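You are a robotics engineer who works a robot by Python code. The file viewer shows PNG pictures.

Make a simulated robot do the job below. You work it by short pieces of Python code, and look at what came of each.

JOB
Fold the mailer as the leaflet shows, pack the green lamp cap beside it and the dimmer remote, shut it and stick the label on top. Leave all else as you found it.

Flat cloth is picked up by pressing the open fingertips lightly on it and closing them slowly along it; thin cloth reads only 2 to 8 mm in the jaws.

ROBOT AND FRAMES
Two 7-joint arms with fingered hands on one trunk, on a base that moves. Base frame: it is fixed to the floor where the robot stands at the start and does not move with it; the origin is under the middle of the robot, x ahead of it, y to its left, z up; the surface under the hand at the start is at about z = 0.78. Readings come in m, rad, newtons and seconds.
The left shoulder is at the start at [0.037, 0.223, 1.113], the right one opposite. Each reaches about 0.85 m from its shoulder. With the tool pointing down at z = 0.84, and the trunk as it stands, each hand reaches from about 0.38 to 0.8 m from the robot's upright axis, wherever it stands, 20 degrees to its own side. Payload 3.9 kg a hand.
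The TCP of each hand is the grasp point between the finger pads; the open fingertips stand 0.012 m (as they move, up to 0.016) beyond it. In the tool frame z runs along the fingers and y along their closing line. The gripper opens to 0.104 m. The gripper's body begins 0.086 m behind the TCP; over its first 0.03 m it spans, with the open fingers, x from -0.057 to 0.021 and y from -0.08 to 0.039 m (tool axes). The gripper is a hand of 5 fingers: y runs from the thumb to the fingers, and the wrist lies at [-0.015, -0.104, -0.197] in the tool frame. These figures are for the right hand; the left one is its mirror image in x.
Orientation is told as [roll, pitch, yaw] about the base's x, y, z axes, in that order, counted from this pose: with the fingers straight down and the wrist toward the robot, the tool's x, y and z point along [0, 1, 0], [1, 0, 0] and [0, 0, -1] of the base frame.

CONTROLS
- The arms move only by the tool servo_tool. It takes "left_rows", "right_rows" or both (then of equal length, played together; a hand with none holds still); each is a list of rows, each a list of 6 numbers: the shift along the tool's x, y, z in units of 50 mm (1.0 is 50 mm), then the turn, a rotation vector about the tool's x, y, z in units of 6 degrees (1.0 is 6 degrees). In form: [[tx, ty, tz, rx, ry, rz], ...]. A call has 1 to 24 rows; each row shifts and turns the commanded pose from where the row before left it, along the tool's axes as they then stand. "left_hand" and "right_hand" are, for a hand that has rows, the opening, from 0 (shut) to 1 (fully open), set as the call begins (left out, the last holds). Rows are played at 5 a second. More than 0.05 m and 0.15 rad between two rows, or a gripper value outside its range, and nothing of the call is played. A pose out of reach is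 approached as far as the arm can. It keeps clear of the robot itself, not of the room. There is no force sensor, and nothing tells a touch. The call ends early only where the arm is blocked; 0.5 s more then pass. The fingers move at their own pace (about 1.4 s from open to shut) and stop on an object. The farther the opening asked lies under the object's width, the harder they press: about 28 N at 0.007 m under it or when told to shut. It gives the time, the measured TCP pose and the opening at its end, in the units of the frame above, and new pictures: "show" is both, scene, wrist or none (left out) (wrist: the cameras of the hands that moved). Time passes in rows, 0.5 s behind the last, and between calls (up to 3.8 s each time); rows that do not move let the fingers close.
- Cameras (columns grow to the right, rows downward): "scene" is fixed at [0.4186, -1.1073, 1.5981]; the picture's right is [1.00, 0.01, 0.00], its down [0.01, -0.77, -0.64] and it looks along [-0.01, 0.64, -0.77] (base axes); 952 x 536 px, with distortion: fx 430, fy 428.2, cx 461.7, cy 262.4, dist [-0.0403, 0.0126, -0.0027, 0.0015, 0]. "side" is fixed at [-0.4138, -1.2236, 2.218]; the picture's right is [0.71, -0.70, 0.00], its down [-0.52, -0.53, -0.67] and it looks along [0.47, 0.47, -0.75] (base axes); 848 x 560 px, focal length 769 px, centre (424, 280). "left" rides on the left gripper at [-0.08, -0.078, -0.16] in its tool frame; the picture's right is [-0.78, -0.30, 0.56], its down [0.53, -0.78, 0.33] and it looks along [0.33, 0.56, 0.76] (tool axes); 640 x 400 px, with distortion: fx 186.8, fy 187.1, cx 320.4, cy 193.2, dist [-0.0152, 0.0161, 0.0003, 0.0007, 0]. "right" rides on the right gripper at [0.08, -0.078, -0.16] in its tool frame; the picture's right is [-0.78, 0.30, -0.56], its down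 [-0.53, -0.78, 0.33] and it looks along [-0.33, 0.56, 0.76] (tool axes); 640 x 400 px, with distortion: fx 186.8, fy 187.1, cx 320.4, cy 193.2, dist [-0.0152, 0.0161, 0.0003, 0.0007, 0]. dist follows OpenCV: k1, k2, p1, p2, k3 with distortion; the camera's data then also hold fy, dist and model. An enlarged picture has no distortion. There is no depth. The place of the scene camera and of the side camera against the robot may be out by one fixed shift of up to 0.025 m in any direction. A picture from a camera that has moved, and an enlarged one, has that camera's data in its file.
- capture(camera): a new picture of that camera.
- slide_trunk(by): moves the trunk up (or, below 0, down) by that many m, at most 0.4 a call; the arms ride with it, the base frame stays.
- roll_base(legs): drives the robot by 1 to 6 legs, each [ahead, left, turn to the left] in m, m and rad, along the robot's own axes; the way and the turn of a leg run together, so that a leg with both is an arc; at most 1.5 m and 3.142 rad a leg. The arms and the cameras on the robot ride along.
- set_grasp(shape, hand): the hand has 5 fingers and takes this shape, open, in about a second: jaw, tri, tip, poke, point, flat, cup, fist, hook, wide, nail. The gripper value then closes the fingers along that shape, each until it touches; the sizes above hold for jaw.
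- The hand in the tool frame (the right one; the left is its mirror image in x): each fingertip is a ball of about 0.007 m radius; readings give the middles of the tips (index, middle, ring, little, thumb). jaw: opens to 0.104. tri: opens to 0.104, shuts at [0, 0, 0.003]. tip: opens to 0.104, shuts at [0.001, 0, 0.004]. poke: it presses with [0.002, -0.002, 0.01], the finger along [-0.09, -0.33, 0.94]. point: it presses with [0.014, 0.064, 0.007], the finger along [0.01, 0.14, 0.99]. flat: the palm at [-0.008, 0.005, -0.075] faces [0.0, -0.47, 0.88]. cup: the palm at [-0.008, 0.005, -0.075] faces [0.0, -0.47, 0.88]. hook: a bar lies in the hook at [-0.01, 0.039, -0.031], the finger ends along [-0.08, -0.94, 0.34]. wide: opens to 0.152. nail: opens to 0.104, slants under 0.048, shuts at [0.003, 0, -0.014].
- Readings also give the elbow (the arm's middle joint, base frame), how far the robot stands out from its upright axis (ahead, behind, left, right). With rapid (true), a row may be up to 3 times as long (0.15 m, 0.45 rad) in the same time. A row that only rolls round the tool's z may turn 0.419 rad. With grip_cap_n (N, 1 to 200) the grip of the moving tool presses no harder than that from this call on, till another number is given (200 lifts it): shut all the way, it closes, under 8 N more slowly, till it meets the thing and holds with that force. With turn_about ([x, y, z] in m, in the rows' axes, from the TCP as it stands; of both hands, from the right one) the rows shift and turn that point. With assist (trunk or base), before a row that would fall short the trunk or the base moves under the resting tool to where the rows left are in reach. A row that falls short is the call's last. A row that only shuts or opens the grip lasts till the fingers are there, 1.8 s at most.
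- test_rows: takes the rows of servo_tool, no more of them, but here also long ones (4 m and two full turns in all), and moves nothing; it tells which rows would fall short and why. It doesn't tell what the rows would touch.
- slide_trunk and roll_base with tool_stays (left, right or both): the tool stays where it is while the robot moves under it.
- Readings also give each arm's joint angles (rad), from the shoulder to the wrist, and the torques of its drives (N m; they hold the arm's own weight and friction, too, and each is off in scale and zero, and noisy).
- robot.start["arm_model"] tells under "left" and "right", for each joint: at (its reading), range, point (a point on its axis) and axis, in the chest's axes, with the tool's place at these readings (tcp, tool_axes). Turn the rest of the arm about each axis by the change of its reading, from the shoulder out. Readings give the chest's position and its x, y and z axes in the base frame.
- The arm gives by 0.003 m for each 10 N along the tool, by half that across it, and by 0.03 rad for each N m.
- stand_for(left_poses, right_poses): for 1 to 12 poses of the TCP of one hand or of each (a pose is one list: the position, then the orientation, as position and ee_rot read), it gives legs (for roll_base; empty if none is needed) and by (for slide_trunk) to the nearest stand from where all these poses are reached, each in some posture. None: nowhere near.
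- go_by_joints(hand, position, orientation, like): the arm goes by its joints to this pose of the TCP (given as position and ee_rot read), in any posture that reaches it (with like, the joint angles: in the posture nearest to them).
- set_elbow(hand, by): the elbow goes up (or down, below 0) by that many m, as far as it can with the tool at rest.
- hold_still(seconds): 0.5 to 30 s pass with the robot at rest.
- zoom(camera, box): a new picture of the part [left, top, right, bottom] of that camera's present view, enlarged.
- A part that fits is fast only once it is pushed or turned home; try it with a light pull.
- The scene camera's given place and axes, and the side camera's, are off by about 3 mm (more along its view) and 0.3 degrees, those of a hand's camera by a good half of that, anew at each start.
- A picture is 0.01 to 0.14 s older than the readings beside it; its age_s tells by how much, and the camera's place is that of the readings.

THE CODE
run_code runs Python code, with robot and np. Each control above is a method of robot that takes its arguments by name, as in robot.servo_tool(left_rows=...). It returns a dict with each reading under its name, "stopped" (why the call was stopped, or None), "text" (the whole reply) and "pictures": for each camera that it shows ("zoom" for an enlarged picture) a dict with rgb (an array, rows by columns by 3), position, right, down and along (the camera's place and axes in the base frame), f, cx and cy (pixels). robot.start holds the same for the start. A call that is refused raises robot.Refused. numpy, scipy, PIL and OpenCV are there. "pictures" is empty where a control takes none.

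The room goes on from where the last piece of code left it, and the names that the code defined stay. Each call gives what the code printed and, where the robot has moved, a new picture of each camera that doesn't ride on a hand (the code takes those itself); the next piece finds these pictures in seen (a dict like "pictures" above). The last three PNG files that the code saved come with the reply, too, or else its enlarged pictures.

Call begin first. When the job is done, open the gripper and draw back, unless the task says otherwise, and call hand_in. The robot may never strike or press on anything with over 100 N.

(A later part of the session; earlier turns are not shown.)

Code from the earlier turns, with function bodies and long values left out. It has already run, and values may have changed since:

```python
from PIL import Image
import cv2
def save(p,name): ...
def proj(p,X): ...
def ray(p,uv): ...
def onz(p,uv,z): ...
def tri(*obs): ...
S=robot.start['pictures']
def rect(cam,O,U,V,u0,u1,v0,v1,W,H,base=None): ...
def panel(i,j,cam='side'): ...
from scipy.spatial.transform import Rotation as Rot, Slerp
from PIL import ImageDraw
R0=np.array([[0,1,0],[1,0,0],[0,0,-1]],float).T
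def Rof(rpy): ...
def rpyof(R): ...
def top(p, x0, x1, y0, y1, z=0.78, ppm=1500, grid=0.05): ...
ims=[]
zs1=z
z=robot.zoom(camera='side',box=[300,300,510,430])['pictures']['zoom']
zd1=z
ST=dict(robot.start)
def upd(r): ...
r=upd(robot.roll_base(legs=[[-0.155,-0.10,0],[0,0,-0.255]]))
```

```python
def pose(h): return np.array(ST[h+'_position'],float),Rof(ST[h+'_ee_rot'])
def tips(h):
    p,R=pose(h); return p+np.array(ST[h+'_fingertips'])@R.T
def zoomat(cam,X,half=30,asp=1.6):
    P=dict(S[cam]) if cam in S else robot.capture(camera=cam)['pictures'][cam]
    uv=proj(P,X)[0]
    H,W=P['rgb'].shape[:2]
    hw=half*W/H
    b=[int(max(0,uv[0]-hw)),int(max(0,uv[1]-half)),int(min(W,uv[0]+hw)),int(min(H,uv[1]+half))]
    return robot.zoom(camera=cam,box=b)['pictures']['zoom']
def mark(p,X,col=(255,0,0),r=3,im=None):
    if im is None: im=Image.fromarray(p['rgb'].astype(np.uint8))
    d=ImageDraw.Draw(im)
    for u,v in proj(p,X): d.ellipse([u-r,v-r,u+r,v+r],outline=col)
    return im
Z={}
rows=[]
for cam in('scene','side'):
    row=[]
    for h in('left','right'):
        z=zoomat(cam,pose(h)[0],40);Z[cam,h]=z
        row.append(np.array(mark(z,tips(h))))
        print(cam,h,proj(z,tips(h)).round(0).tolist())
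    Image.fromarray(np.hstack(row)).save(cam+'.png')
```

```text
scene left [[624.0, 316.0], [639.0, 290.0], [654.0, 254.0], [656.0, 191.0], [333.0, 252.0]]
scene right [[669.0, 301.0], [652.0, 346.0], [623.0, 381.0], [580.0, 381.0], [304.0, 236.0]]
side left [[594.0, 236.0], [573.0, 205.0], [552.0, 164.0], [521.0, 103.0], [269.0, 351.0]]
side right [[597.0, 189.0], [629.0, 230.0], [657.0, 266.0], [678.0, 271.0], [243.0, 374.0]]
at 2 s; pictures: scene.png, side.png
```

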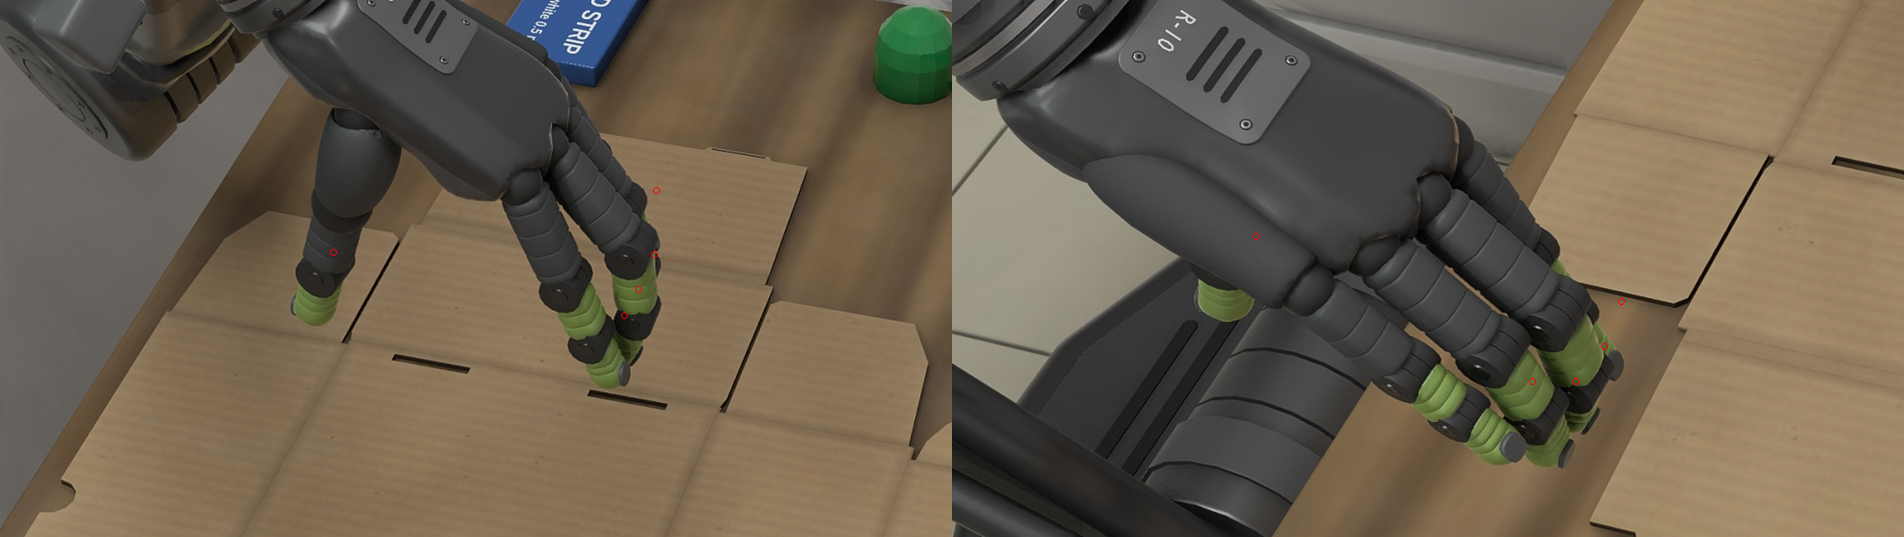

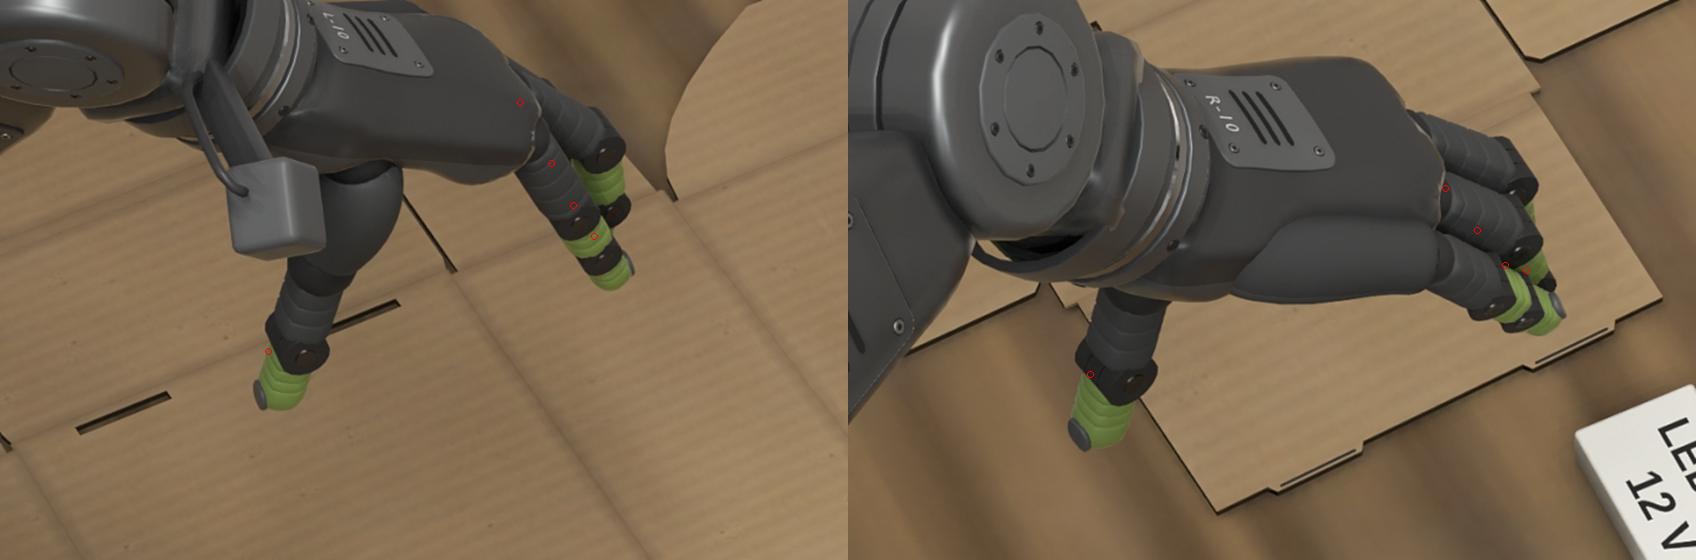

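```python
from scipy.optimize import least_squares
tl,tr=tips('left'),tips('right')
OBS=[('scene',Z['scene','left'],tl[0],(607,372)),('scene',Z['scene','left'],tl[4],(314,308)),
('scene',Z['scene','right'],tr[3],(544,446)),('scene',Z['scene','right'],tr[4],(272,300)),('scene',Z['scene','right'],tr[2],(596,450)),
('side',Z['side','left'],tl[0],(611,273)),('side',Z['side','left'],tl[4],(284,393)),('side',Z['side','right'],tr[4],(258,429))]
# table features seen by many cameras
PAIRS=[[('scene',Z['scene','left'],(666,404)),('side',Z['side','left'],(396,299)),('right',ims[0],(378,136)),('left',ims[3],(236,84))],
[('scene',Z['scene','left'],(395,354)),('side',Z['side','left'],(76,428))],
[('scene',zs1,(629,138)),('side',zd1,(392,137)),('right',ims[1],(395,127))],
[('scene',zs1,(521,491)),('side',zd1,(578,354))],
[('scene',zs1,(138,401)),('side',zd1,(319,478))],
[('scene',zs1,(781,331)),('side',zd1,(601,173))],
[('scene',zs1,(79,176)),('side',zd1,(111,397))]]
COR={'scene':np.zeros(6),'side':np.zeros(6),'left':np.zeros(6),'right':np.zeros(6)}
def corr(p,c):
    q=dict(p);Rc=Rot.from_rotvec(c[3:]).as_matrix()
    q['position']=np.array(p['position'])+c[:3]
    for k in('right','down','along'): q[k]=Rc@np.array(p[k])
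    return q
def rerr(p,X,uv):
    r=ray(p,uv)[0];d=X-p['position'];return d-r*(d@r)
def fitcams():
    def f(x):
        C={'scene':x[3:9].copy(),'side':x[9:15].copy(),'left':x[15:21],'right':x[21:27]}
        res=list(x[:3]/0.03)+list(x[3:6]/0.003)+list(x[6:9]/0.004)+list(x[9:12]/0.003)+list(x[12:15]/0.004)+list(x[15:18]/0.0017)+list(x[18:21]/0.0025)+list(x[21:24]/0.0017)+list(x[24:27]/0.0025)
        C['scene'][:3]+=x[:3];C['side'][:3]+=x[:3]
        for c,p,X,uv in OBS: res+=list(rerr(corr(p,C[c]),X,uv)/0.0015)
        for i,pr_ in enumerate(PAIRS):
            X=x[27+3*i:30+3*i]
            for c,p,uv in pr_: res+=list(rerr(corr(p,C[c]),X,uv)/0.0007)
        f.C=C
        return np.array(res)
    x0=np.concatenate([np.zeros(27)]+[tri(*[(p,uv) for c,p,uv in q])[0] for q in PAIRS])
    s=least_squares(f,x0,x_scale=0.01);f(s.x)
    return f.C,s
C,s=fitcams()
np.set_printoptions(precision=4,suppress=True,linewidth=150)
print(C,s.cost);print(s.x[27:].reshape(-1,3))
```

```text
{'scene': array([ 0.0078,  0.0156,  0.0046,  0.0065, -0.    ,  0.002 ]), 'side': array([ 0.0074,  0.0154,  0.0045, -0.0015, -0.    ,  0.001 ]), 'left': array([-0.    ,  0.0013, -0.0001,  0.0008,  0.    , -0.0001]), 'right': array([ 0.001 , -0.0012, -0.0008, -0.0012, -0.0006,  0.    ])} 5.526464836223265
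[[ 0.4028 -0.1164  0.7867]
 [ 0.2807 -0.0823  0.7849]
 [ 0.3375 -0.3634  0.7853]
 [ 0.3069 -0.5462  0.7853]
 [ 0.1513 -0.5045  0.7842]
 [ 0.4054 -0.4681  0.7863]
 [ 0.1045 -0.3868  0.7842]]
at 2 s; pictures: none, as the robot has not moved
```

```python
COR=C
TH=np.radians(-14.7); O=np.array([0.31,-0.223,0.783])
RT=Rot.from_euler('z',TH).as_matrix()
def W(p): return np.array(p,float)@RT.T+O     # table frame (m) -> base
def T(p): return (np.array(p,float)-O)@RT
def cp(cam,p): return corr(p,COR[cam])
def cap(cam): return cp(cam,robot.capture(camera=cam)['pictures'][cam])
def zm(cam,box): return cp(cam,robot.zoom(camera=cam,box=[int(b) for b in box])['pictures']['zoom'])
def view(cam,pts,m=6):
    P=cp(cam,S[cam]) if cam in S else cap(cam)
    uv=proj(P,W(pts));H,Wd=P['rgb'].shape[:2]
    return zm(cam,[max(0,uv[:,0].min()-m),max(0,uv[:,1].min()-m),min(Wd,uv[:,0].max()+m),min(H,uv[:,1].max()+m)])
def topT(p,u0,u1,v0,v1,z=0.002,ppm=2000):
    Wd=int(round((v1-v0)*ppm));H=int(round((u1-u0)*ppm))
    vv,uu=np.meshgrid(v1-(np.arange(Wd)+.5)/ppm,u1-(np.arange(H)+.5)/ppm)
    m=proj(p,W(np.stack([uu.ravel(),vv.ravel(),np.full(uu.size,z)],1))).astype(np.float32).reshape(H,Wd,2)
    return cv2.remap(p['rgb'].astype(np.uint8),m[...,0],m[...,1],cv2.INTER_CUBIC)
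def gridT(a,u0,u1,v0,v1,ppm=2000,grid=0.05):
    im=Image.fromarray(a);d=ImageDraw.Draw(im,'RGBA');H,Wd=a.shape[:2]
    for x in np.arange(np.ceil(u0/grid)*grid,u1,grid):
        d.line([(0,(u1-x)*ppm),(Wd,(u1-x)*ppm)],fill=(0,255,255,60));d.text((2,(u1-x)*ppm),'%.2f'%x,fill=(255,255,0,255))
    for y in np.arange(np.ceil(v0/grid)*grid,v1,grid):
        d.line([((v1-y)*ppm,0),((v1-y)*ppm,H)],fill=(0,255,255,60));d.text(((v1-y)*ppm,2),'%.2f'%y,fill=(255,255,0,255))
    return im
def mosaic(cam,u0,u1,v0,v1,z=0.002,ppm=2000,nu=2,nv=2,grid=0.05):
    us=np.linspace(u1,u0,nu+1);vs=np.linspace(v1,v0,nv+1)
    a=np.vstack([np.hstack([topT(view(cam,[[u,v,z] for u in us[i:i+2] for v in vs[j:j+2]]),us[i+1],us[i],vs[j+1],vs[j],z,ppm) for j in range(nv)]) for i in range(nu)])
    return gridT(a,u0,u1,v0,v1,ppm,grid)
mosaic('scene',-0.2,0.55,-0.45,0.5,ppm=1600,nu=3,nv=2).save('a.png')
mosaic('side',-0.2,0.55,-0.45,0.5,ppm=1600,nu=3,nv=2).save('b.png')
```

```text
at 2 s; pictures: a.png, b.png
```

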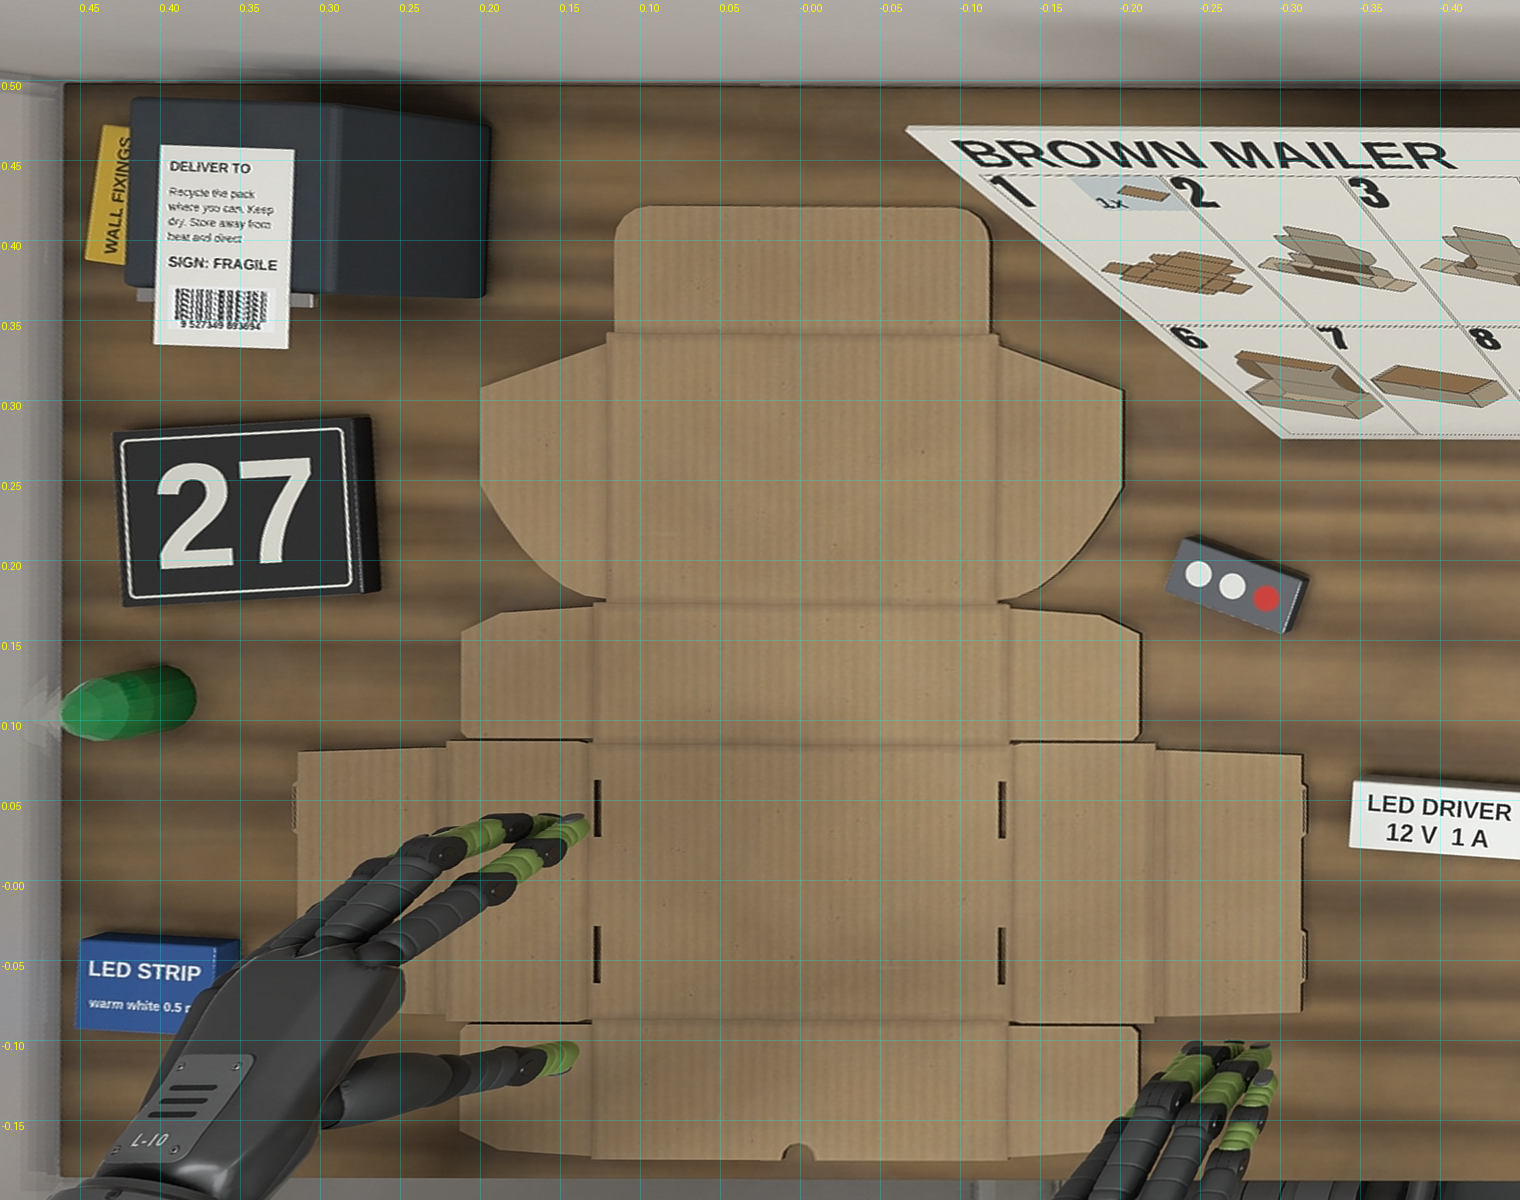

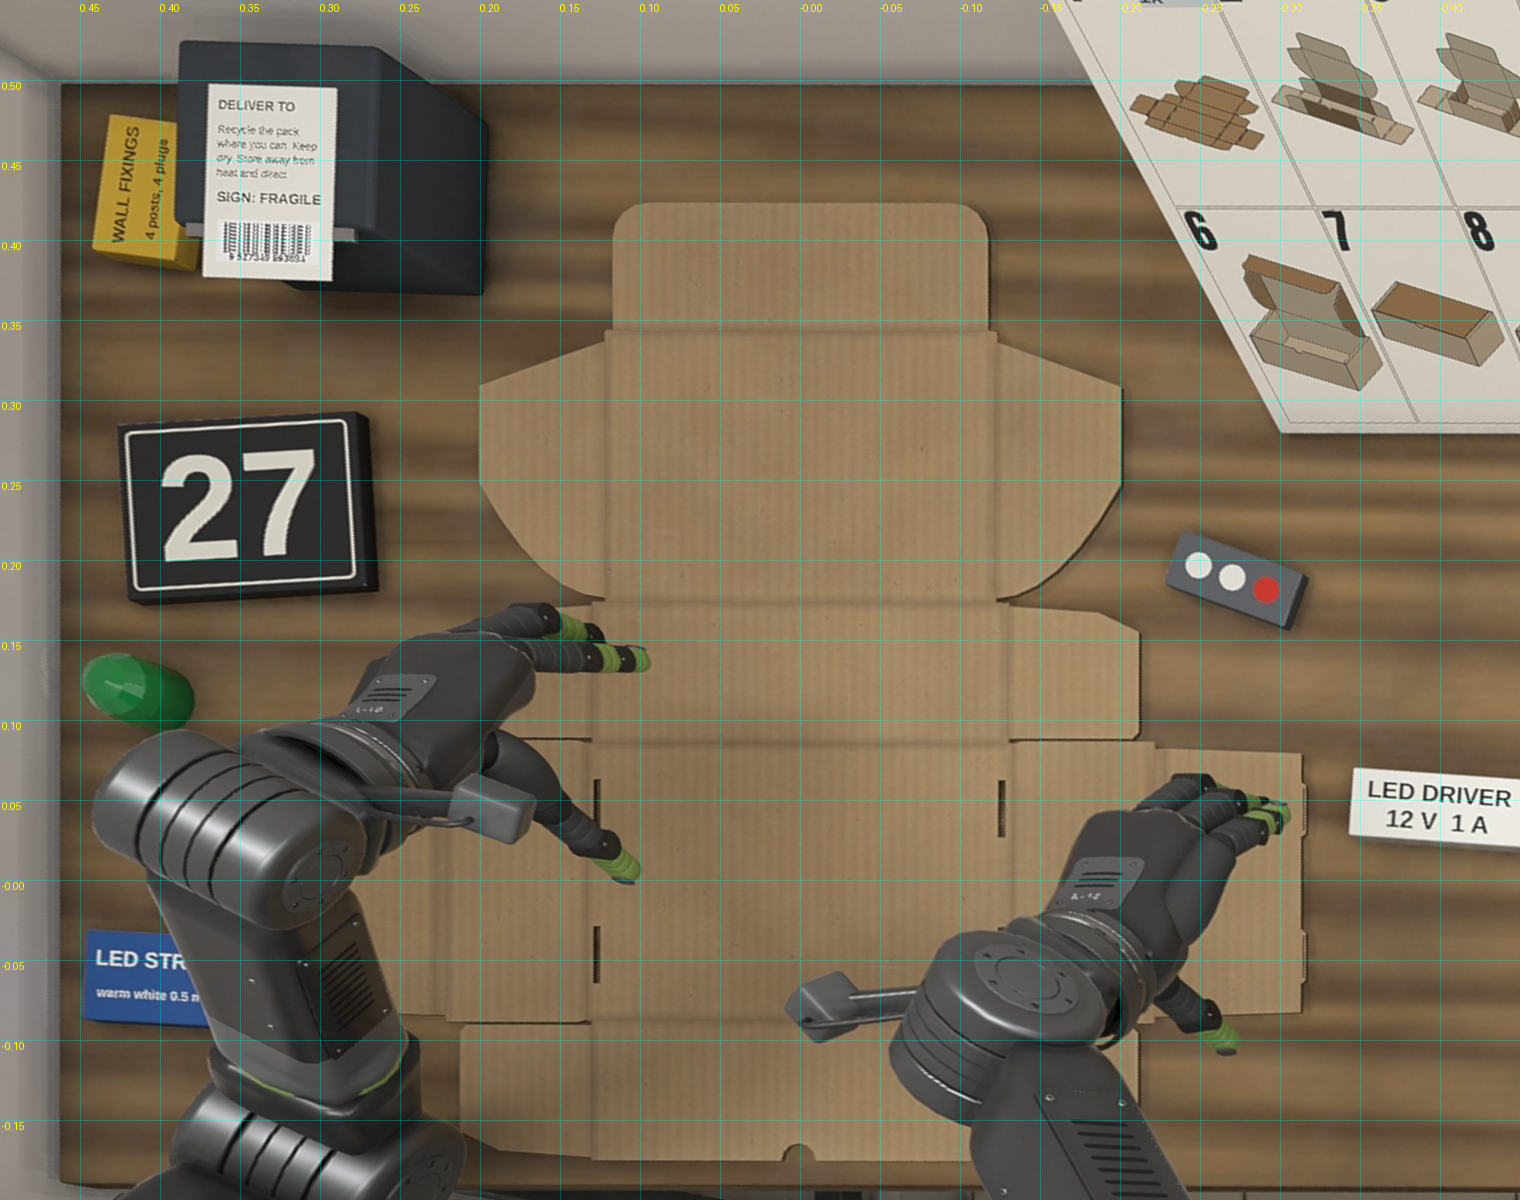

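```python
import time
AM=robot.start['arm_model']
def rv(w): return Rot.from_rotvec(w).as_matrix()
def _rot(a,t):
    K=np.array([[0,-a[2],a[1]],[a[2],0,-a[0]],[-a[1],a[0],0]]);return np.eye(3)+np.sin(t)*K+(1-np.cos(t))*K@K
def chest():
    return np.array(ST['chest position']),Rot.from_matrix(np.array(ST['chest axes']).T).as_matrix()
def fk(h,q,ch=None):
    m=AM[h];c,Rc=ch or chest()
    R=Rc.copy();t=c.copy();pts=[];ax=[]
    for i in range(7):
        a=np.array(m['axis'][i]);a=a/np.linalg.norm(a);p=np.array(m['point'][i])
        pts.append(R@p+t);ax.append(R@a)
        Ri=_rot(a,q[i]-m['at'][i]);t=R@(p-Ri@p)+t;R=R@Ri
    return R@np.array(m['tcp'])+t,R@Rot.from_matrix(np.array(m['tool_axes']).T).as_matrix(),np.array(pts),np.array(ax)
for h in('left','right'):
    p,R,pts,_=fk(h,ST[h+'_joint angles']);print(p-pose(h)[0],Rot.from_matrix(R.T@pose(h)[1]).as_rotvec(),T(pts))
def ori(yaw=0,pitch=0,roll=0):
    # table frame; pitch>0: fingers swing forward (away from wrist); roll about hand's forward axis
    return Rot.from_euler('ZYX',[yaw,-pitch,roll],degrees=True).as_matrix()@R0
def unori(R):
    e=Rot.from_matrix(R@R0.T).as_euler('ZYX',degrees=True);return np.array([e[0],-e[1],e[2]])
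def poseT(h):
    p,R=pose(h);return T(p),RT.T@R
def ik(h,pT,RTt,q0,ch=None,it=60):
    p=W(pT);R=RT@RTt;q=np.array(q0,float);rg=np.array(AM[h]['range'])
    for _ in range(it):
        a,B,pts,ax=fk(h,q,ch)
        e=np.r_[p-a,0.3*Rot.from_matrix(R@B.T).as_rotvec()]
        if np.linalg.norm(e)<3e-4:break
        J=np.vstack([np.cross(ax,a-pts).T,0.3*ax.T])
        dq=J.T@np.linalg.solve(J@J.T+1e-3*np.eye(6),e)
        dq*=min(1,0.4/np.abs(dq).max())
        q=np.clip(q+dq,rg[:,0]+0.02,rg[:,1]-0.02)
    return q,np.linalg.norm(e),T(pts)
def iks(h,pT,R,n=40,ch=None,show=True):
    rg=np.array(AM[h]['range']);out=[];rs=np.random.RandomState(0)
    for i in range(n):
        q,e,pts=ik(h,pT,R,rs.uniform(rg[:,0],rg[:,1])*0.8,ch)
        if e<1e-3: out.append((q,pts,np.minimum(q-rg[:,0],rg[:,1]-q).min()))
    out.sort(key=lambda o:o[1][3][2])
    if show:
        for q,pts,m in out: print(q.round(2),'elbow',pts[3].round(2),'wrist',pts[5].round(2),'margin %.2f'%m)
    return out
o=iks('left',[0.02,0.06,0.02],ori(-45,0,0))
```

```text
[ 0.0005  0.0001 -0.0003] [-0.0008  0.0019 -0.    ] [[-0.4427  0.1527  0.3302]
 [-0.4429  0.2223  0.3302]
 [-0.3716  0.2129  0.2634]
 [-0.1948  0.1789  0.1199]
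 [-0.1469  0.1196  0.1827]
 [-0.0801  0.0033  0.3387]
 [-0.0471  0.0036  0.2946]]
[-0.0002  0.0003  0.0006] [-0.0016  0.005  -0.0033] [[-0.4413 -0.1543  0.3302]
 [-0.441  -0.2238  0.3302]
 [-0.4461 -0.3178  0.3585]
 [-0.438  -0.5383  0.4244]
 [-0.3484 -0.4994  0.4094]
 [-0.1833 -0.3839  0.3686]
 [-0.1502 -0.3837  0.3246]]
[ 0.54 -0.05 -0.2   1.8   0.37 -1.67 -0.42] elbow [-0.29  0.2   0.04] wrist [-0.04  0.14  0.22] margin 0.34
[ 0.52 -0.14 -0.13  1.8  -2.84  1.7   2.63] elbow [-0.29  0.18  0.04] wrist [-0.04  0.14  0.22] margin 0.02
[ 0.52 -0.17 -0.1   1.8   0.27 -1.71 -0.54] elbow [-0.29  0.16  0.04] wrist [-0.04  0.14  0.22] margin 0.23
[ 0.52 -0.38  0.08  1.8   0.07 -1.75 -0.77] elbow [-0.3   0.1   0.06] wrist [-0.04  0.14  0.22] margin 0.02
[ 0.52 -0.38  0.08  1.8   0.07 -1.75 -0.77] elbow [-0.3   0.1   0.06] wrist [-0.04  0.14  0.22] margin 0.02
[ 0.52 -0.38  0.08  1.8   0.07 -1.75 -0.77] elbow [-0.3   0.1   0.06] wrist [-0.04  0.14  0.22] margin 0.02
[ 0.52 -0.38  0.08  1.8   0.07 -1.75 -0.77] elbow [-0.3   0.1   0.06] wrist [-0.04  0.14  0.22] margin 0.02
[ 0.71  0.35 -0.62  1.8   0.71 -1.43 -0.02] elbow [-0.25  0.32  0.09] wrist [-0.04  0.14  0.22] margin 0.58
[ 0.72  0.36 -0.63  1.8   0.72 -1.42 -0.01] elbow [-0.25  0.33  0.09] wrist [-0.04  0.14  0.22] margin 0.59
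[ 0.76  0.41 -0.7   1.8   0.76 -1.37  0.04] elbow [-0.24  0.34  0.1 ] wrist [-0.04  0.14  0.22] margin 0.64
[ 0.77  0.42 -0.72  1.8   0.76 -1.36  0.05] elbow [-0.24  0.34  0.1 ] wrist [-0.04  0.14  0.22] margin 0.64
[ 0.87  0.51 -0.87  1.8   0.84 -1.26  0.15] elbow [-0.23  0.37  0.13] wrist [-0.04  0.14  0.22] margin 0.71
[ 0.88  0.51 -0.89  1.8  -2.3   1.25 -2.98] elbow [-0.23  0.37  0.13] wrist [-0.04  0.14  0.22] margin 0.02
[ 0.92  0.54 -0.95  1.8  -2.27  1.22 -2.95] elbow [-0.22  0.38  0.14] wrist [-0.04  0.14  0.22] margin 0.05
[ 0.99  0.58 -1.05  1.8   0.9  -1.16  0.24] elbow [-0.22  0.39  0.16] wrist [-0.04  0.14  0.22] margin 0.71
[ 1.07  0.61 -1.15  1.8   0.93 -1.1   0.29] elbow [-0.21  0.4   0.18] wrist [-0.04  0.14  0.22] margin 0.71
[ 1.51  0.66 -1.73  1.8  -2.08  0.77 -2.59] elbow [-0.18  0.41  0.29] wrist [-0.04  0.14  0.22] margin 0.41
[ 1.56  0.65 -1.79  1.8   1.07 -0.74  0.58] elbow [-0.17  0.41  0.3 ] wrist [-0.04  0.14  0.22] margin 0.71
[ 1.71  0.61 -1.99  1.8   1.09 -0.62  0.68] elbow [-0.16  0.4   0.33] wrist [-0.04  0.14  0.22] margin 0.58
[ 1.73  0.6  -2.02  1.8  -2.06  0.6  -2.44] elbow [-0.16  0.39  0.34] wrist [-0.04  0.14  0.22] margin 0.55
at 2 s; pictures: none, as the robot has not moved
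```

```python
CMD={}
def sync(h=None):
    for k in([h] if h else ['left','right']): CMD[k]=poseT(k)
def stat(hs=('left','right')):
    for h in hs:
        p,R=poseT(h)
        s='%s p%s o%s w%.4f el%s q%s'%(h[0],p.round(4),unori(R).round(1),ST[h+'_width'],T(ST[h+'_elbow']).round(2),np.array(ST[h+'_joint angles']).round(2))
        if h in CMD: s+=' err%s %.1fdeg'%(((p-CMD[h][0])*1000).round(1),np.degrees(np.linalg.norm(Rot.from_matrix(R.T@CMD[h][1]).as_rotvec())))
        print(s)
def mkrows(start,poses):
    p,R=start;rows=[]
    for q,Q in poses:
        rows.append([float(x) for x in np.r_[R.T@(np.array(q)-p)/0.05,Rot.from_matrix(R.T@Q).as_rotvec()/np.radians(6)]]);p,R=np.array(q),Q
    return rows
def interp(a,b,n):
    w=Rot.from_matrix(a[1].T@b[1]).as_rotvec()
    return [(a[0]+(np.array(b[0])-a[0])*k/n,a[1]@rv(w*k/n)) for k in range(1,n+1)]
def nsteps(a,b,step,ang):
    return max(1,int(np.ceil(np.linalg.norm(np.array(b[0])-a[0])/step-1e-6)),int(np.ceil(np.linalg.norm(Rot.from_matrix(a[1].T@b[1]).as_rotvec())/ang-1e-6)))
def dense(h,wps,step=0.03,ang=0.12):
    cur=CMD[h];out=[]
    for w in wps:
        w=(np.array(w[0],float),cur[1] if w[1] is None else w[1])
        out+=interp(cur,w,nsteps(cur,w,step,ang));cur=w
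    return out
def play(L=None,R=None,lh=None,rh=None,**kw):
    P={k:list(v) for k,v in(('left',L),('right',R)) if v}
    n=max(len(v) for v in P.values())
    for k in P: P[k]+= [P[k][-1]]*(n-len(P[k]))
    for i in range(0,n,24):
        a=dict(kw)
        for k in P:
            a[k+'_rows']=mkrows(CMD[k],P[k][i:i+24])
            g={'left':lh,'right':rh}[k]
            if g is not None: a[k+'_hand']=g
        r=upd(robot.servo_tool(**a))
        for k in P: CMD[k]=P[k][i:i+24][-1]
        if r['stopped']:
            print('STOPPED',r['stopped']);print(r['text'][:600]);stat(list(P));[sync(k) for k in P];raise RuntimeError('stopped')
    return r
def mv(h,p=None,R=None,g=None,step=0.03,ang=0.12,d=None,**kw):
    if p is None: p=CMD[h][0]+(0 if d is None else np.array(d))
    ps=dense(h,[(p,R)],step,ang)
    return play(L=ps,lh=g,**kw) if h=='left' else play(R=ps,rh=g,**kw)
def path(h,wps,g=None,step=0.03,ang=0.12,**kw):
    ps=dense(h,wps,step,ang)
    return play(L=ps,lh=g,**kw) if h=='left' else play(R=ps,rh=g,**kw)
r=upd(robot.slide_trunk(by=0.13));print(r['stopped'],r['chest position'],r['chest axes'],r['trunk travel left (down, up)'])
sync();stat()
mv('left',[0.0,0.2,0.25],ori(-20,0,0));stat()
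mv('right',[0.0,-0.25,0.2],ori(0,0,0));stat()
```

```text
None [-0.1823, -0.0974, 1.2467] [[0.9685, -0.249, -0.0049], [0.249, 0.9685, 0.0024], [0.0041, -0.0035, 1.0]] [-0.362, 0.03]
l p[ 0.0242 -0.0127  0.2697] o[ 0.2 -0.4  0.2] w0.1034 el[-0.23  0.15  0.25] q[ 0.78 -0.21 -0.52  1.7  -0.12 -1.92  0.5 ] err[0. 0. 0.] 0.0deg
r p[-0.0805 -0.3693  0.299 ] o[0.4 0.1 0.4] w0.1036 el[-0.44 -0.54  0.55] q[-0.06  1.83  0.03  2.18 -1.84  0.88 -2.33] err[0. 0. 0.] 0.0deg
l p[-0.0028  0.2006  0.2517] o[-20.1   0.3   0.2] w0.1036 el[-0.28  0.37  0.24] q[ 0.64  0.5  -0.3   2.    0.69 -1.73  0.22] err[-2.8  0.6  1.7] 0.4deg
r p[-0.0802 -0.3686  0.3   ] o[0.4 0.2 0.4] w0.1036 el[-0.44 -0.54  0.55] q[-0.06  1.83  0.02  2.18 -1.84  0.88 -2.34] err[0.3 0.7 1. ] 0.1deg
l p[-0.0031  0.2011  0.2519] o[-19.8   0.3   0.1] w0.1036 el[-0.28  0.37  0.24] q[ 0.64  0.5  -0.3   2.    0.68 -1.73  0.22] err[-3.1  1.1  1.9] 0.4deg
r p[ 0.0015 -0.2482  0.2009] o[ 0.3 -0.3 -0.3] w0.1036 el[-0.26 -0.45  0.58] q[-0.98  2.34  0.57  2.01 -2.25  0.7  -1.59] err[1.5 1.8 0.9] 0.5deg
at 8 s; pictures: scene, side
```

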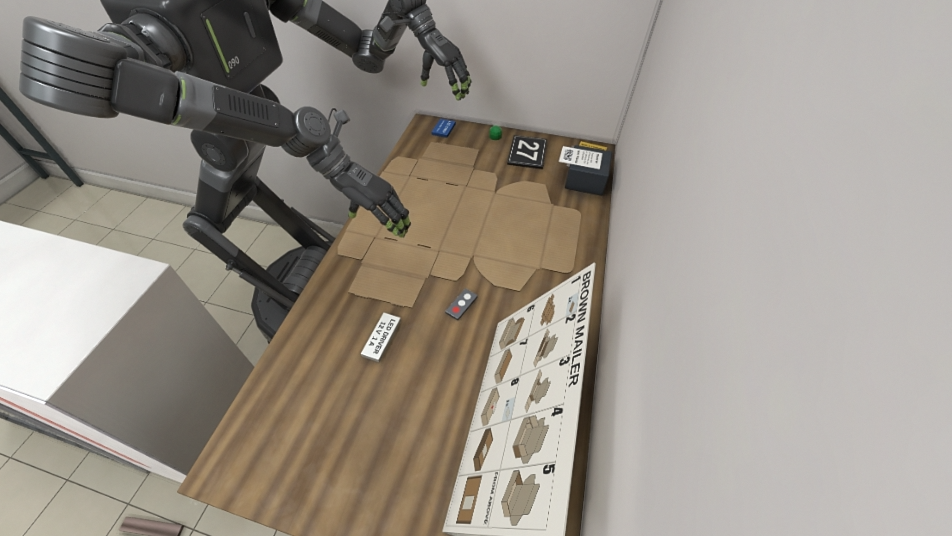

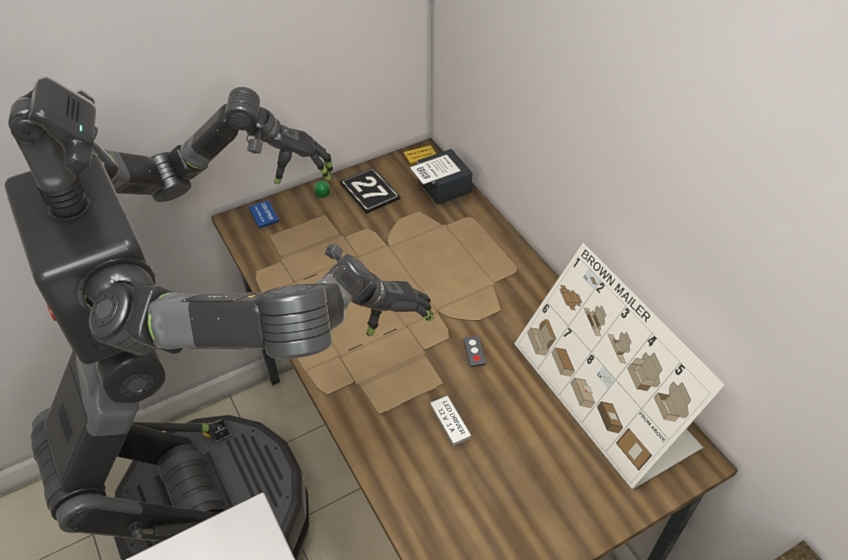

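```python
r=upd(robot.roll_base(legs=[[-0.02,-0.07,0]]));print(r['stopped'],r['robot x, y, heading'],T(list(r['robot x, y, heading'][:2])+[0]));sync();stat()
o=iks('right',[0.0,-0.25,0.2],ori(0,0,0),n=25)
```

```text
None [-0.1892, -0.1642, -0.254] [-0.4978 -0.0698 -0.783 ]
l p[-0.0238  0.1284  0.2508] o[-19.8   0.3   0.2] w0.1036 el[-0.31  0.3   0.24] q[ 0.64  0.5  -0.3   2.    0.68 -1.73  0.22] err[0. 0. 0.] 0.0deg
r p[-0.0192 -0.3221  0.2017] o[-0.1 -0.2 -0.1] w0.1036 el[-0.28 -0.52  0.58] q[-0.99  2.34  0.57  2.01 -2.25  0.71 -1.58] err[0. 0. 0.] 0.0deg
[ 0.48 -0.05 -0.05  1.94 -0.06 -1.77  0.04] elbow [-0.32 -0.28  0.18] wrist [-0.1  -0.27  0.4 ] margin 0.24
[ 0.48 -0.01 -0.08  1.94 -0.02 -1.77  0.08] elbow [-0.32 -0.29  0.18] wrist [-0.1  -0.27  0.4 ] margin 0.23
[ 0.5  -0.33  0.17  1.94  2.84  1.72  2.87] elbow [-0.32 -0.19  0.2 ] wrist [-0.1  -0.26  0.4 ] margin 0.02
[ 0.5  -0.35  0.19  1.94  2.82  1.71  2.85] elbow [-0.32 -0.18  0.2 ] wrist [-0.1  -0.26  0.4 ] margin 0.04
[ 0.51 -0.38  0.21  1.94 -0.34 -1.7  -0.32] elbow [-0.32 -0.18  0.21] wrist [-0.1  -0.27  0.4 ] margin 0.02
[ 0.51 -0.38  0.21  1.94 -0.34 -1.7  -0.32] elbow [-0.32 -0.18  0.21] wrist [-0.1  -0.27  0.4 ] margin 0.02
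[ 0.51 -0.38  0.21  1.94 -0.34 -1.7  -0.32] elbow [-0.32 -0.18  0.21] wrist [-0.1  -0.27  0.4 ] margin 0.02
[ 0.55  0.31 -0.35  1.94  0.26 -1.73  0.43] elbow [-0.31 -0.39  0.21] wrist [-0.1  -0.27  0.4 ] margin 0.28
[ 0.69  0.55 -0.61  1.94  0.46 -1.63  0.7 ] elbow [-0.29 -0.45  0.25] wrist [-0.1  -0.27  0.4 ] margin 0.38
[ 0.7   0.56 -0.63  1.94  0.48 -1.62  0.72] elbow [-0.29 -0.46  0.26] wrist [-0.1  -0.27  0.4 ] margin 0.39
[ 0.76  0.63 -0.73  1.94  0.53 -1.58  0.8 ] elbow [-0.29 -0.47  0.28] wrist [-0.1  -0.27  0.4 ] margin 0.43
[ 0.76  0.63 -0.73  1.94  0.53 -1.58  0.8 ] elbow [-0.29 -0.48  0.28] wrist [-0.1  -0.27  0.4 ] margin 0.43
[ 0.8   0.66 -0.78  1.94 -2.58  1.56 -2.3 ] elbow [-0.29 -0.48  0.29] wrist [-0.1  -0.26  0.4 ] margin 0.28
[ 1.04  0.79 -1.11  1.94 -2.45  1.41 -2.11] elbow [-0.27 -0.51  0.35] wrist [-0.1  -0.27  0.4 ] margin 0.41
[ 1.93  0.7  -2.27  1.94 -2.23  0.89 -1.58] elbow [-0.24 -0.49  0.55] wrist [-0.1  -0.27  0.4 ] margin 0.30
[-1.13  2.49  0.76  1.94  0.92 -0.82  1.63] elbow [-0.24 -0.48  0.57] wrist [-0.1  -0.27  0.4 ] margin 0.02
[-1.13  2.49  0.76  1.94  0.92 -0.82  1.63] elbow [-0.24 -0.48  0.57] wrist [-0.1  -0.27  0.4 ] margin 0.02
[-1.09  2.53  0.7   1.94 -2.22  0.78 -1.46] elbow [-0.23 -0.47  0.58] wrist [-0.1  -0.27  0.4 ] margin 0.03
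at 10 s; pictures: scene, side
```

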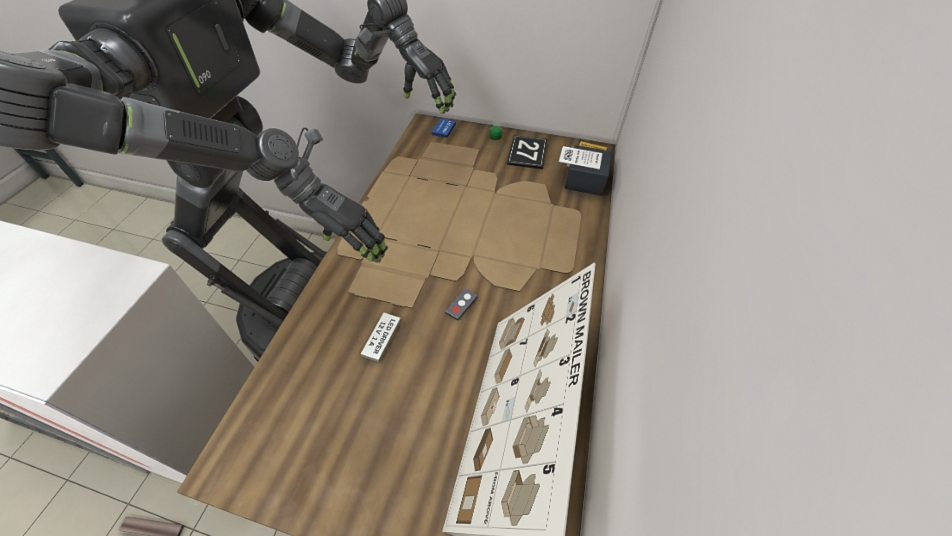

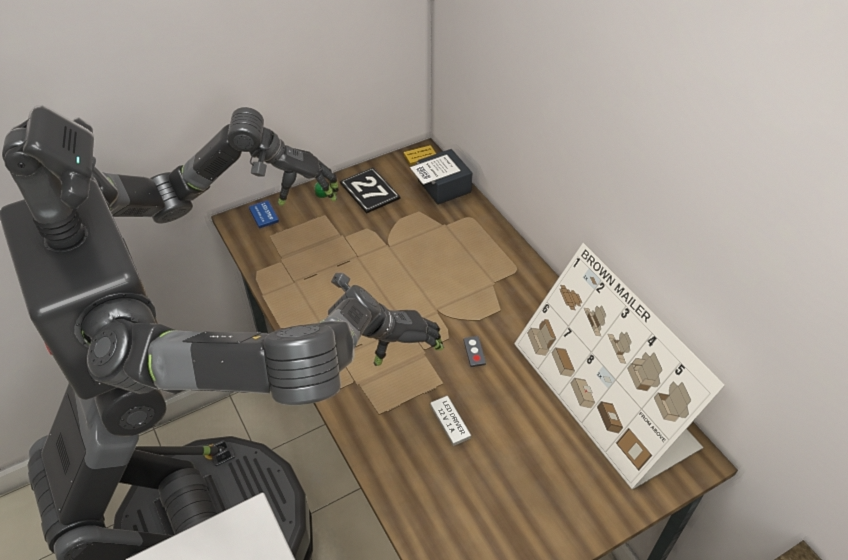

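```python
def gj(h,p,R,like):
    r=upd(robot.go_by_joints(hand=h,position=[float(x) for x in W(p)],orientation=[float(x) for x in rpyof(RT@R)],like=[float(x) for x in like]))
    if r['stopped']: print('STOPPED',r['stopped'])
    sync();stat([h]);return r
mv('left',[-0.02,0.2,0.28],ori(-10,0,0))
mv('right',[-0.02,-0.3,0.3],ori(0,0,0));stat()
gj('right',[-0.02,-0.3,0.3],ori(0,0,0),[0.85,0.63,-0.73,1.94,0.53,-1.58,0.8])
```

```text
l p[-0.02    0.2031  0.2783] o[-10.1   0.1  -0.1] w0.1036 el[-0.31  0.33  0.26] q[ 0.66  0.6  -0.18  1.99  0.71 -1.79  0.26] err[ 0.   3.1 -1.7] 0.1deg
r p[-0.0218 -0.2981  0.301 ] o[-0.1 -0.2 -0.2] w0.1036 el[-0.31 -0.51  0.64] q[-0.74  2.37  0.62  2.04 -1.88  0.79 -1.8 ] err[-1.8  1.9  1. ] 0.3deg
r p[-0.0192 -0.2988  0.3001] o[-0. -0.  0.] w0.1036 el[-0.28 -0.51  0.33] q[ 0.92  0.77 -0.6   2.04  0.79 -1.75  0.76] err[0. 0. 0.] 0.0deg
at 19 s; pictures: scene, side
```

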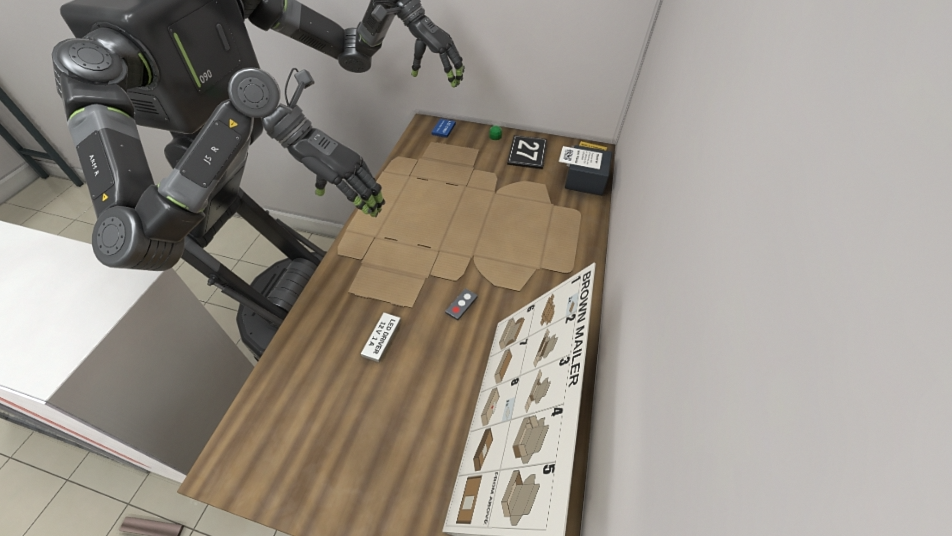

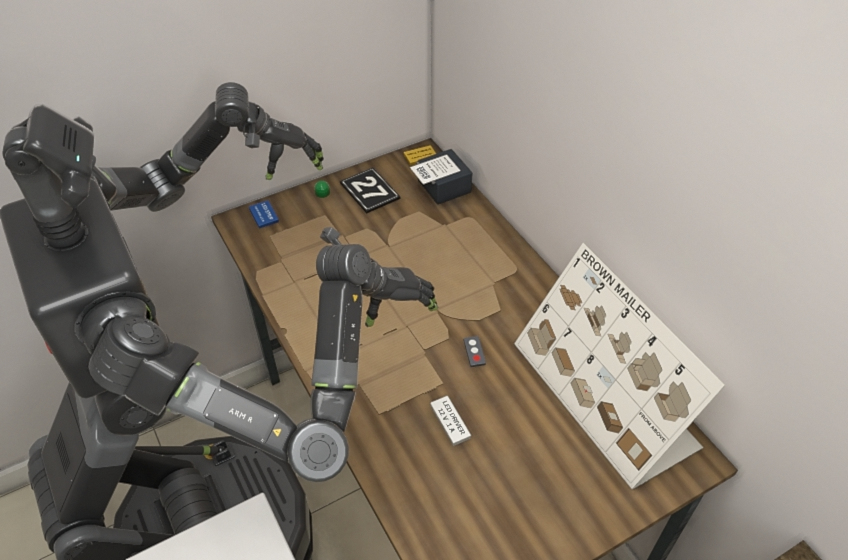

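```python
def shape(h,s):
    r=upd(robot.set_grasp(shape=s,hand=h))
    if r['stopped']: print('STOPPED',r['stopped'])
def grip(h,g,**kw):
    return mv(h,g=g,**kw)
mv('left',[0.08,0.05,0.25],ori(12,10,-28));stat(['left'])
p,R=poseT('left');d=T(cp('scene',S['scene'])['position'])-p;print(R.T@d/np.linalg.norm(d))
def profile(h='left',x=0.0,ppm=2000):
    p,R=poseT(h)
    y0,y1,z0,z1=-0.10,0.125,-0.16,0.03
    z=view('scene',[p+R@np.array([x,y,zz]) for y in(y0,y1) for zz in(z0,z1)],2)
    Wd=int((y1-y0)*ppm);H=int((z1-z0)*ppm)
    yy,zz=np.meshgrid(y0+(np.arange(Wd)+.5)/ppm,z0+(np.arange(H)+.5)/ppm)
    X=p+np.stack([np.full(yy.size,x),yy.ravel(),zz.ravel()],1)@R.T
    m=proj(z,W(X)).astype(np.float32).reshape(H,Wd,2)
    im=Image.fromarray(cv2.remap(z['rgb'],m[...,0],m[...,1],cv2.INTER_CUBIC));d=ImageDraw.Draw(im,'RGBA')
    for y in np.arange(-0.1,y1,0.02): d.line([((y-y0)*ppm,0),((y-y0)*ppm,H)],fill=(0,255,255,160 if abs(y)<1e-6 else 50))
    for y in np.arange(-0.16,z1,0.02): d.line([(0,(y-z0)*ppm),(Wd,(y-z0)*ppm)],fill=(0,255,255,160 if abs(y)<1e-6 else 50))
    for t in ST[h+'_fingertips']:
        a,b=(t[1]-y0)*ppm,(t[2]-z0)*ppm;d.ellipse([a-2,b-2,a+2,b+2],fill=(255,0,0,255))
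    return im
out=[];TIPS={}
for s,g in [('jaw',1),('jaw',0.4),('jaw',0),('tip',0),('nail',0.3),('nail',0),('poke',None),('point',None),('hook',1),('hook',0),('flat',None),('wide',1)]:
    if ST['left_shape']!=s: shape('left',s)
    if g is not None: grip('left',g)
    im=profile();ImageDraw.Draw(im).text((5,5),'%s %s'%(s,g),fill=(255,255,0));out.append(np.array(im));TIPS[s,g]=np.array(ST['left_fingertips'])
    print(s,g,ST['left_width'],ST['left_fingertips'])
Image.fromarray(np.vstack([np.hstack(out[i:i+4]) for i in(0,4,8)])).save('a.png')
shape('left','jaw')
```

```text
l p[0.0814 0.048  0.2526] o[ 11.8   9.8 -27.9] w0.1036 el[-0.29  0.22  0.21] q[ 0.62  0.23 -0.3   1.79  0.34 -1.36  0.74] err[ 1.4 -2.   2.6] 0.3deg
[-0.9857  0.1563 -0.0621]
jaw 1 0.1036 [[-0.006, 0.0579, 0.0028], [0.0108, 0.0588, 0.0035], [0.0283, 0.06, -0.0003], [0.0428, 0.0569, -0.0184], [0.0001, -0.059, 0.0017]]
jaw 0.4 0.0399 [[-0.006, 0.0259, 0.004], [0.0116, 0.0273, 0.0041], [0.0268, 0.0292, 0.0004], [0.0428, 0.0306, -0.0119], [-0.0015, -0.0252, 0.0017]]
jaw 0 0.0 [[-0.0061, 0.0044, 0.0041], [0.0108, 0.0027, 0.0041], [0.027, 0.0031, -0.0004], [0.0425, 0.0061, -0.0117], [0.0004, -0.0072, 0.0026]]
tip 0 0.0002 [[-0.002, 0.0043, 0.0039], [0.0092, -0.0043, -0.0468], [0.0254, -0.0063, -0.0549], [0.0357, -0.0094, -0.0612], [-0.0005, -0.0083, 0.0039]]
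nail 0.3 0.0322 [[-0.0019, 0.0232, -0.0143], [0.0092, -0.0043, -0.0468], [0.0253, -0.0067, -0.0562], [0.0367, -0.0081, -0.0603], [-0.0018, -0.023, -0.0155]]
nail 0 0.0002 [[-0.0038, 0.004, -0.0131], [0.0092, -0.0043, -0.0468], [0.0253, -0.0067, -0.0562], [0.0359, -0.0082, -0.0619], [-0.0019, -0.0063, -0.015]]
poke None 0.0002 [[-0.0022, 0.003, 0.0038], [0.0091, -0.0046, -0.0426], [0.026, -0.0081, -0.0506], [0.0373, -0.0091, -0.0556], [-0.0117, -0.0002, -0.0393]]
point None 0.0002 [[-0.0131, 0.0599, 0.0029], [0.0094, -0.0073, -0.0544], [0.0243, -0.011, -0.0585], [0.0369, -0.0106, -0.0617], [-0.0192, 0.0325, -0.0268]]
hook 1 0.0398 [[-0.0086, 0.0326, -0.017], [0.0094, 0.0372, -0.0096], [0.028, 0.0312, -0.0158], [0.0476, 0.0216, -0.0292], [-0.0487, 0.0477, -0.0423]]
hook 0 0.0006 [[-0.0082, 0.0037, -0.0559], [0.0097, 0.0028, -0.0537], [0.0266, -0.0001, -0.0572], [0.0439, -0.0018, -0.061], [-0.0397, 0.0527, -0.0435]]
flat None 0.096 [[-0.0113, 0.0905, -0.0187], [0.0112, 0.1001, -0.0114], [0.0314, 0.0932, -0.0187], [0.0524, 0.0666, -0.0282], [-0.0396, 0.0557, -0.0467]]
wide 1 0.152 [[-0.0056, 0.0819, -0.0143], [0.0108, 0.083, -0.0139], [0.0268, 0.0834, -0.017], [0.0456, 0.0785, -0.0388], [0.0001, -0.0831, -0.0153]]
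at 46 s; pictures: scene, side, a.png
```

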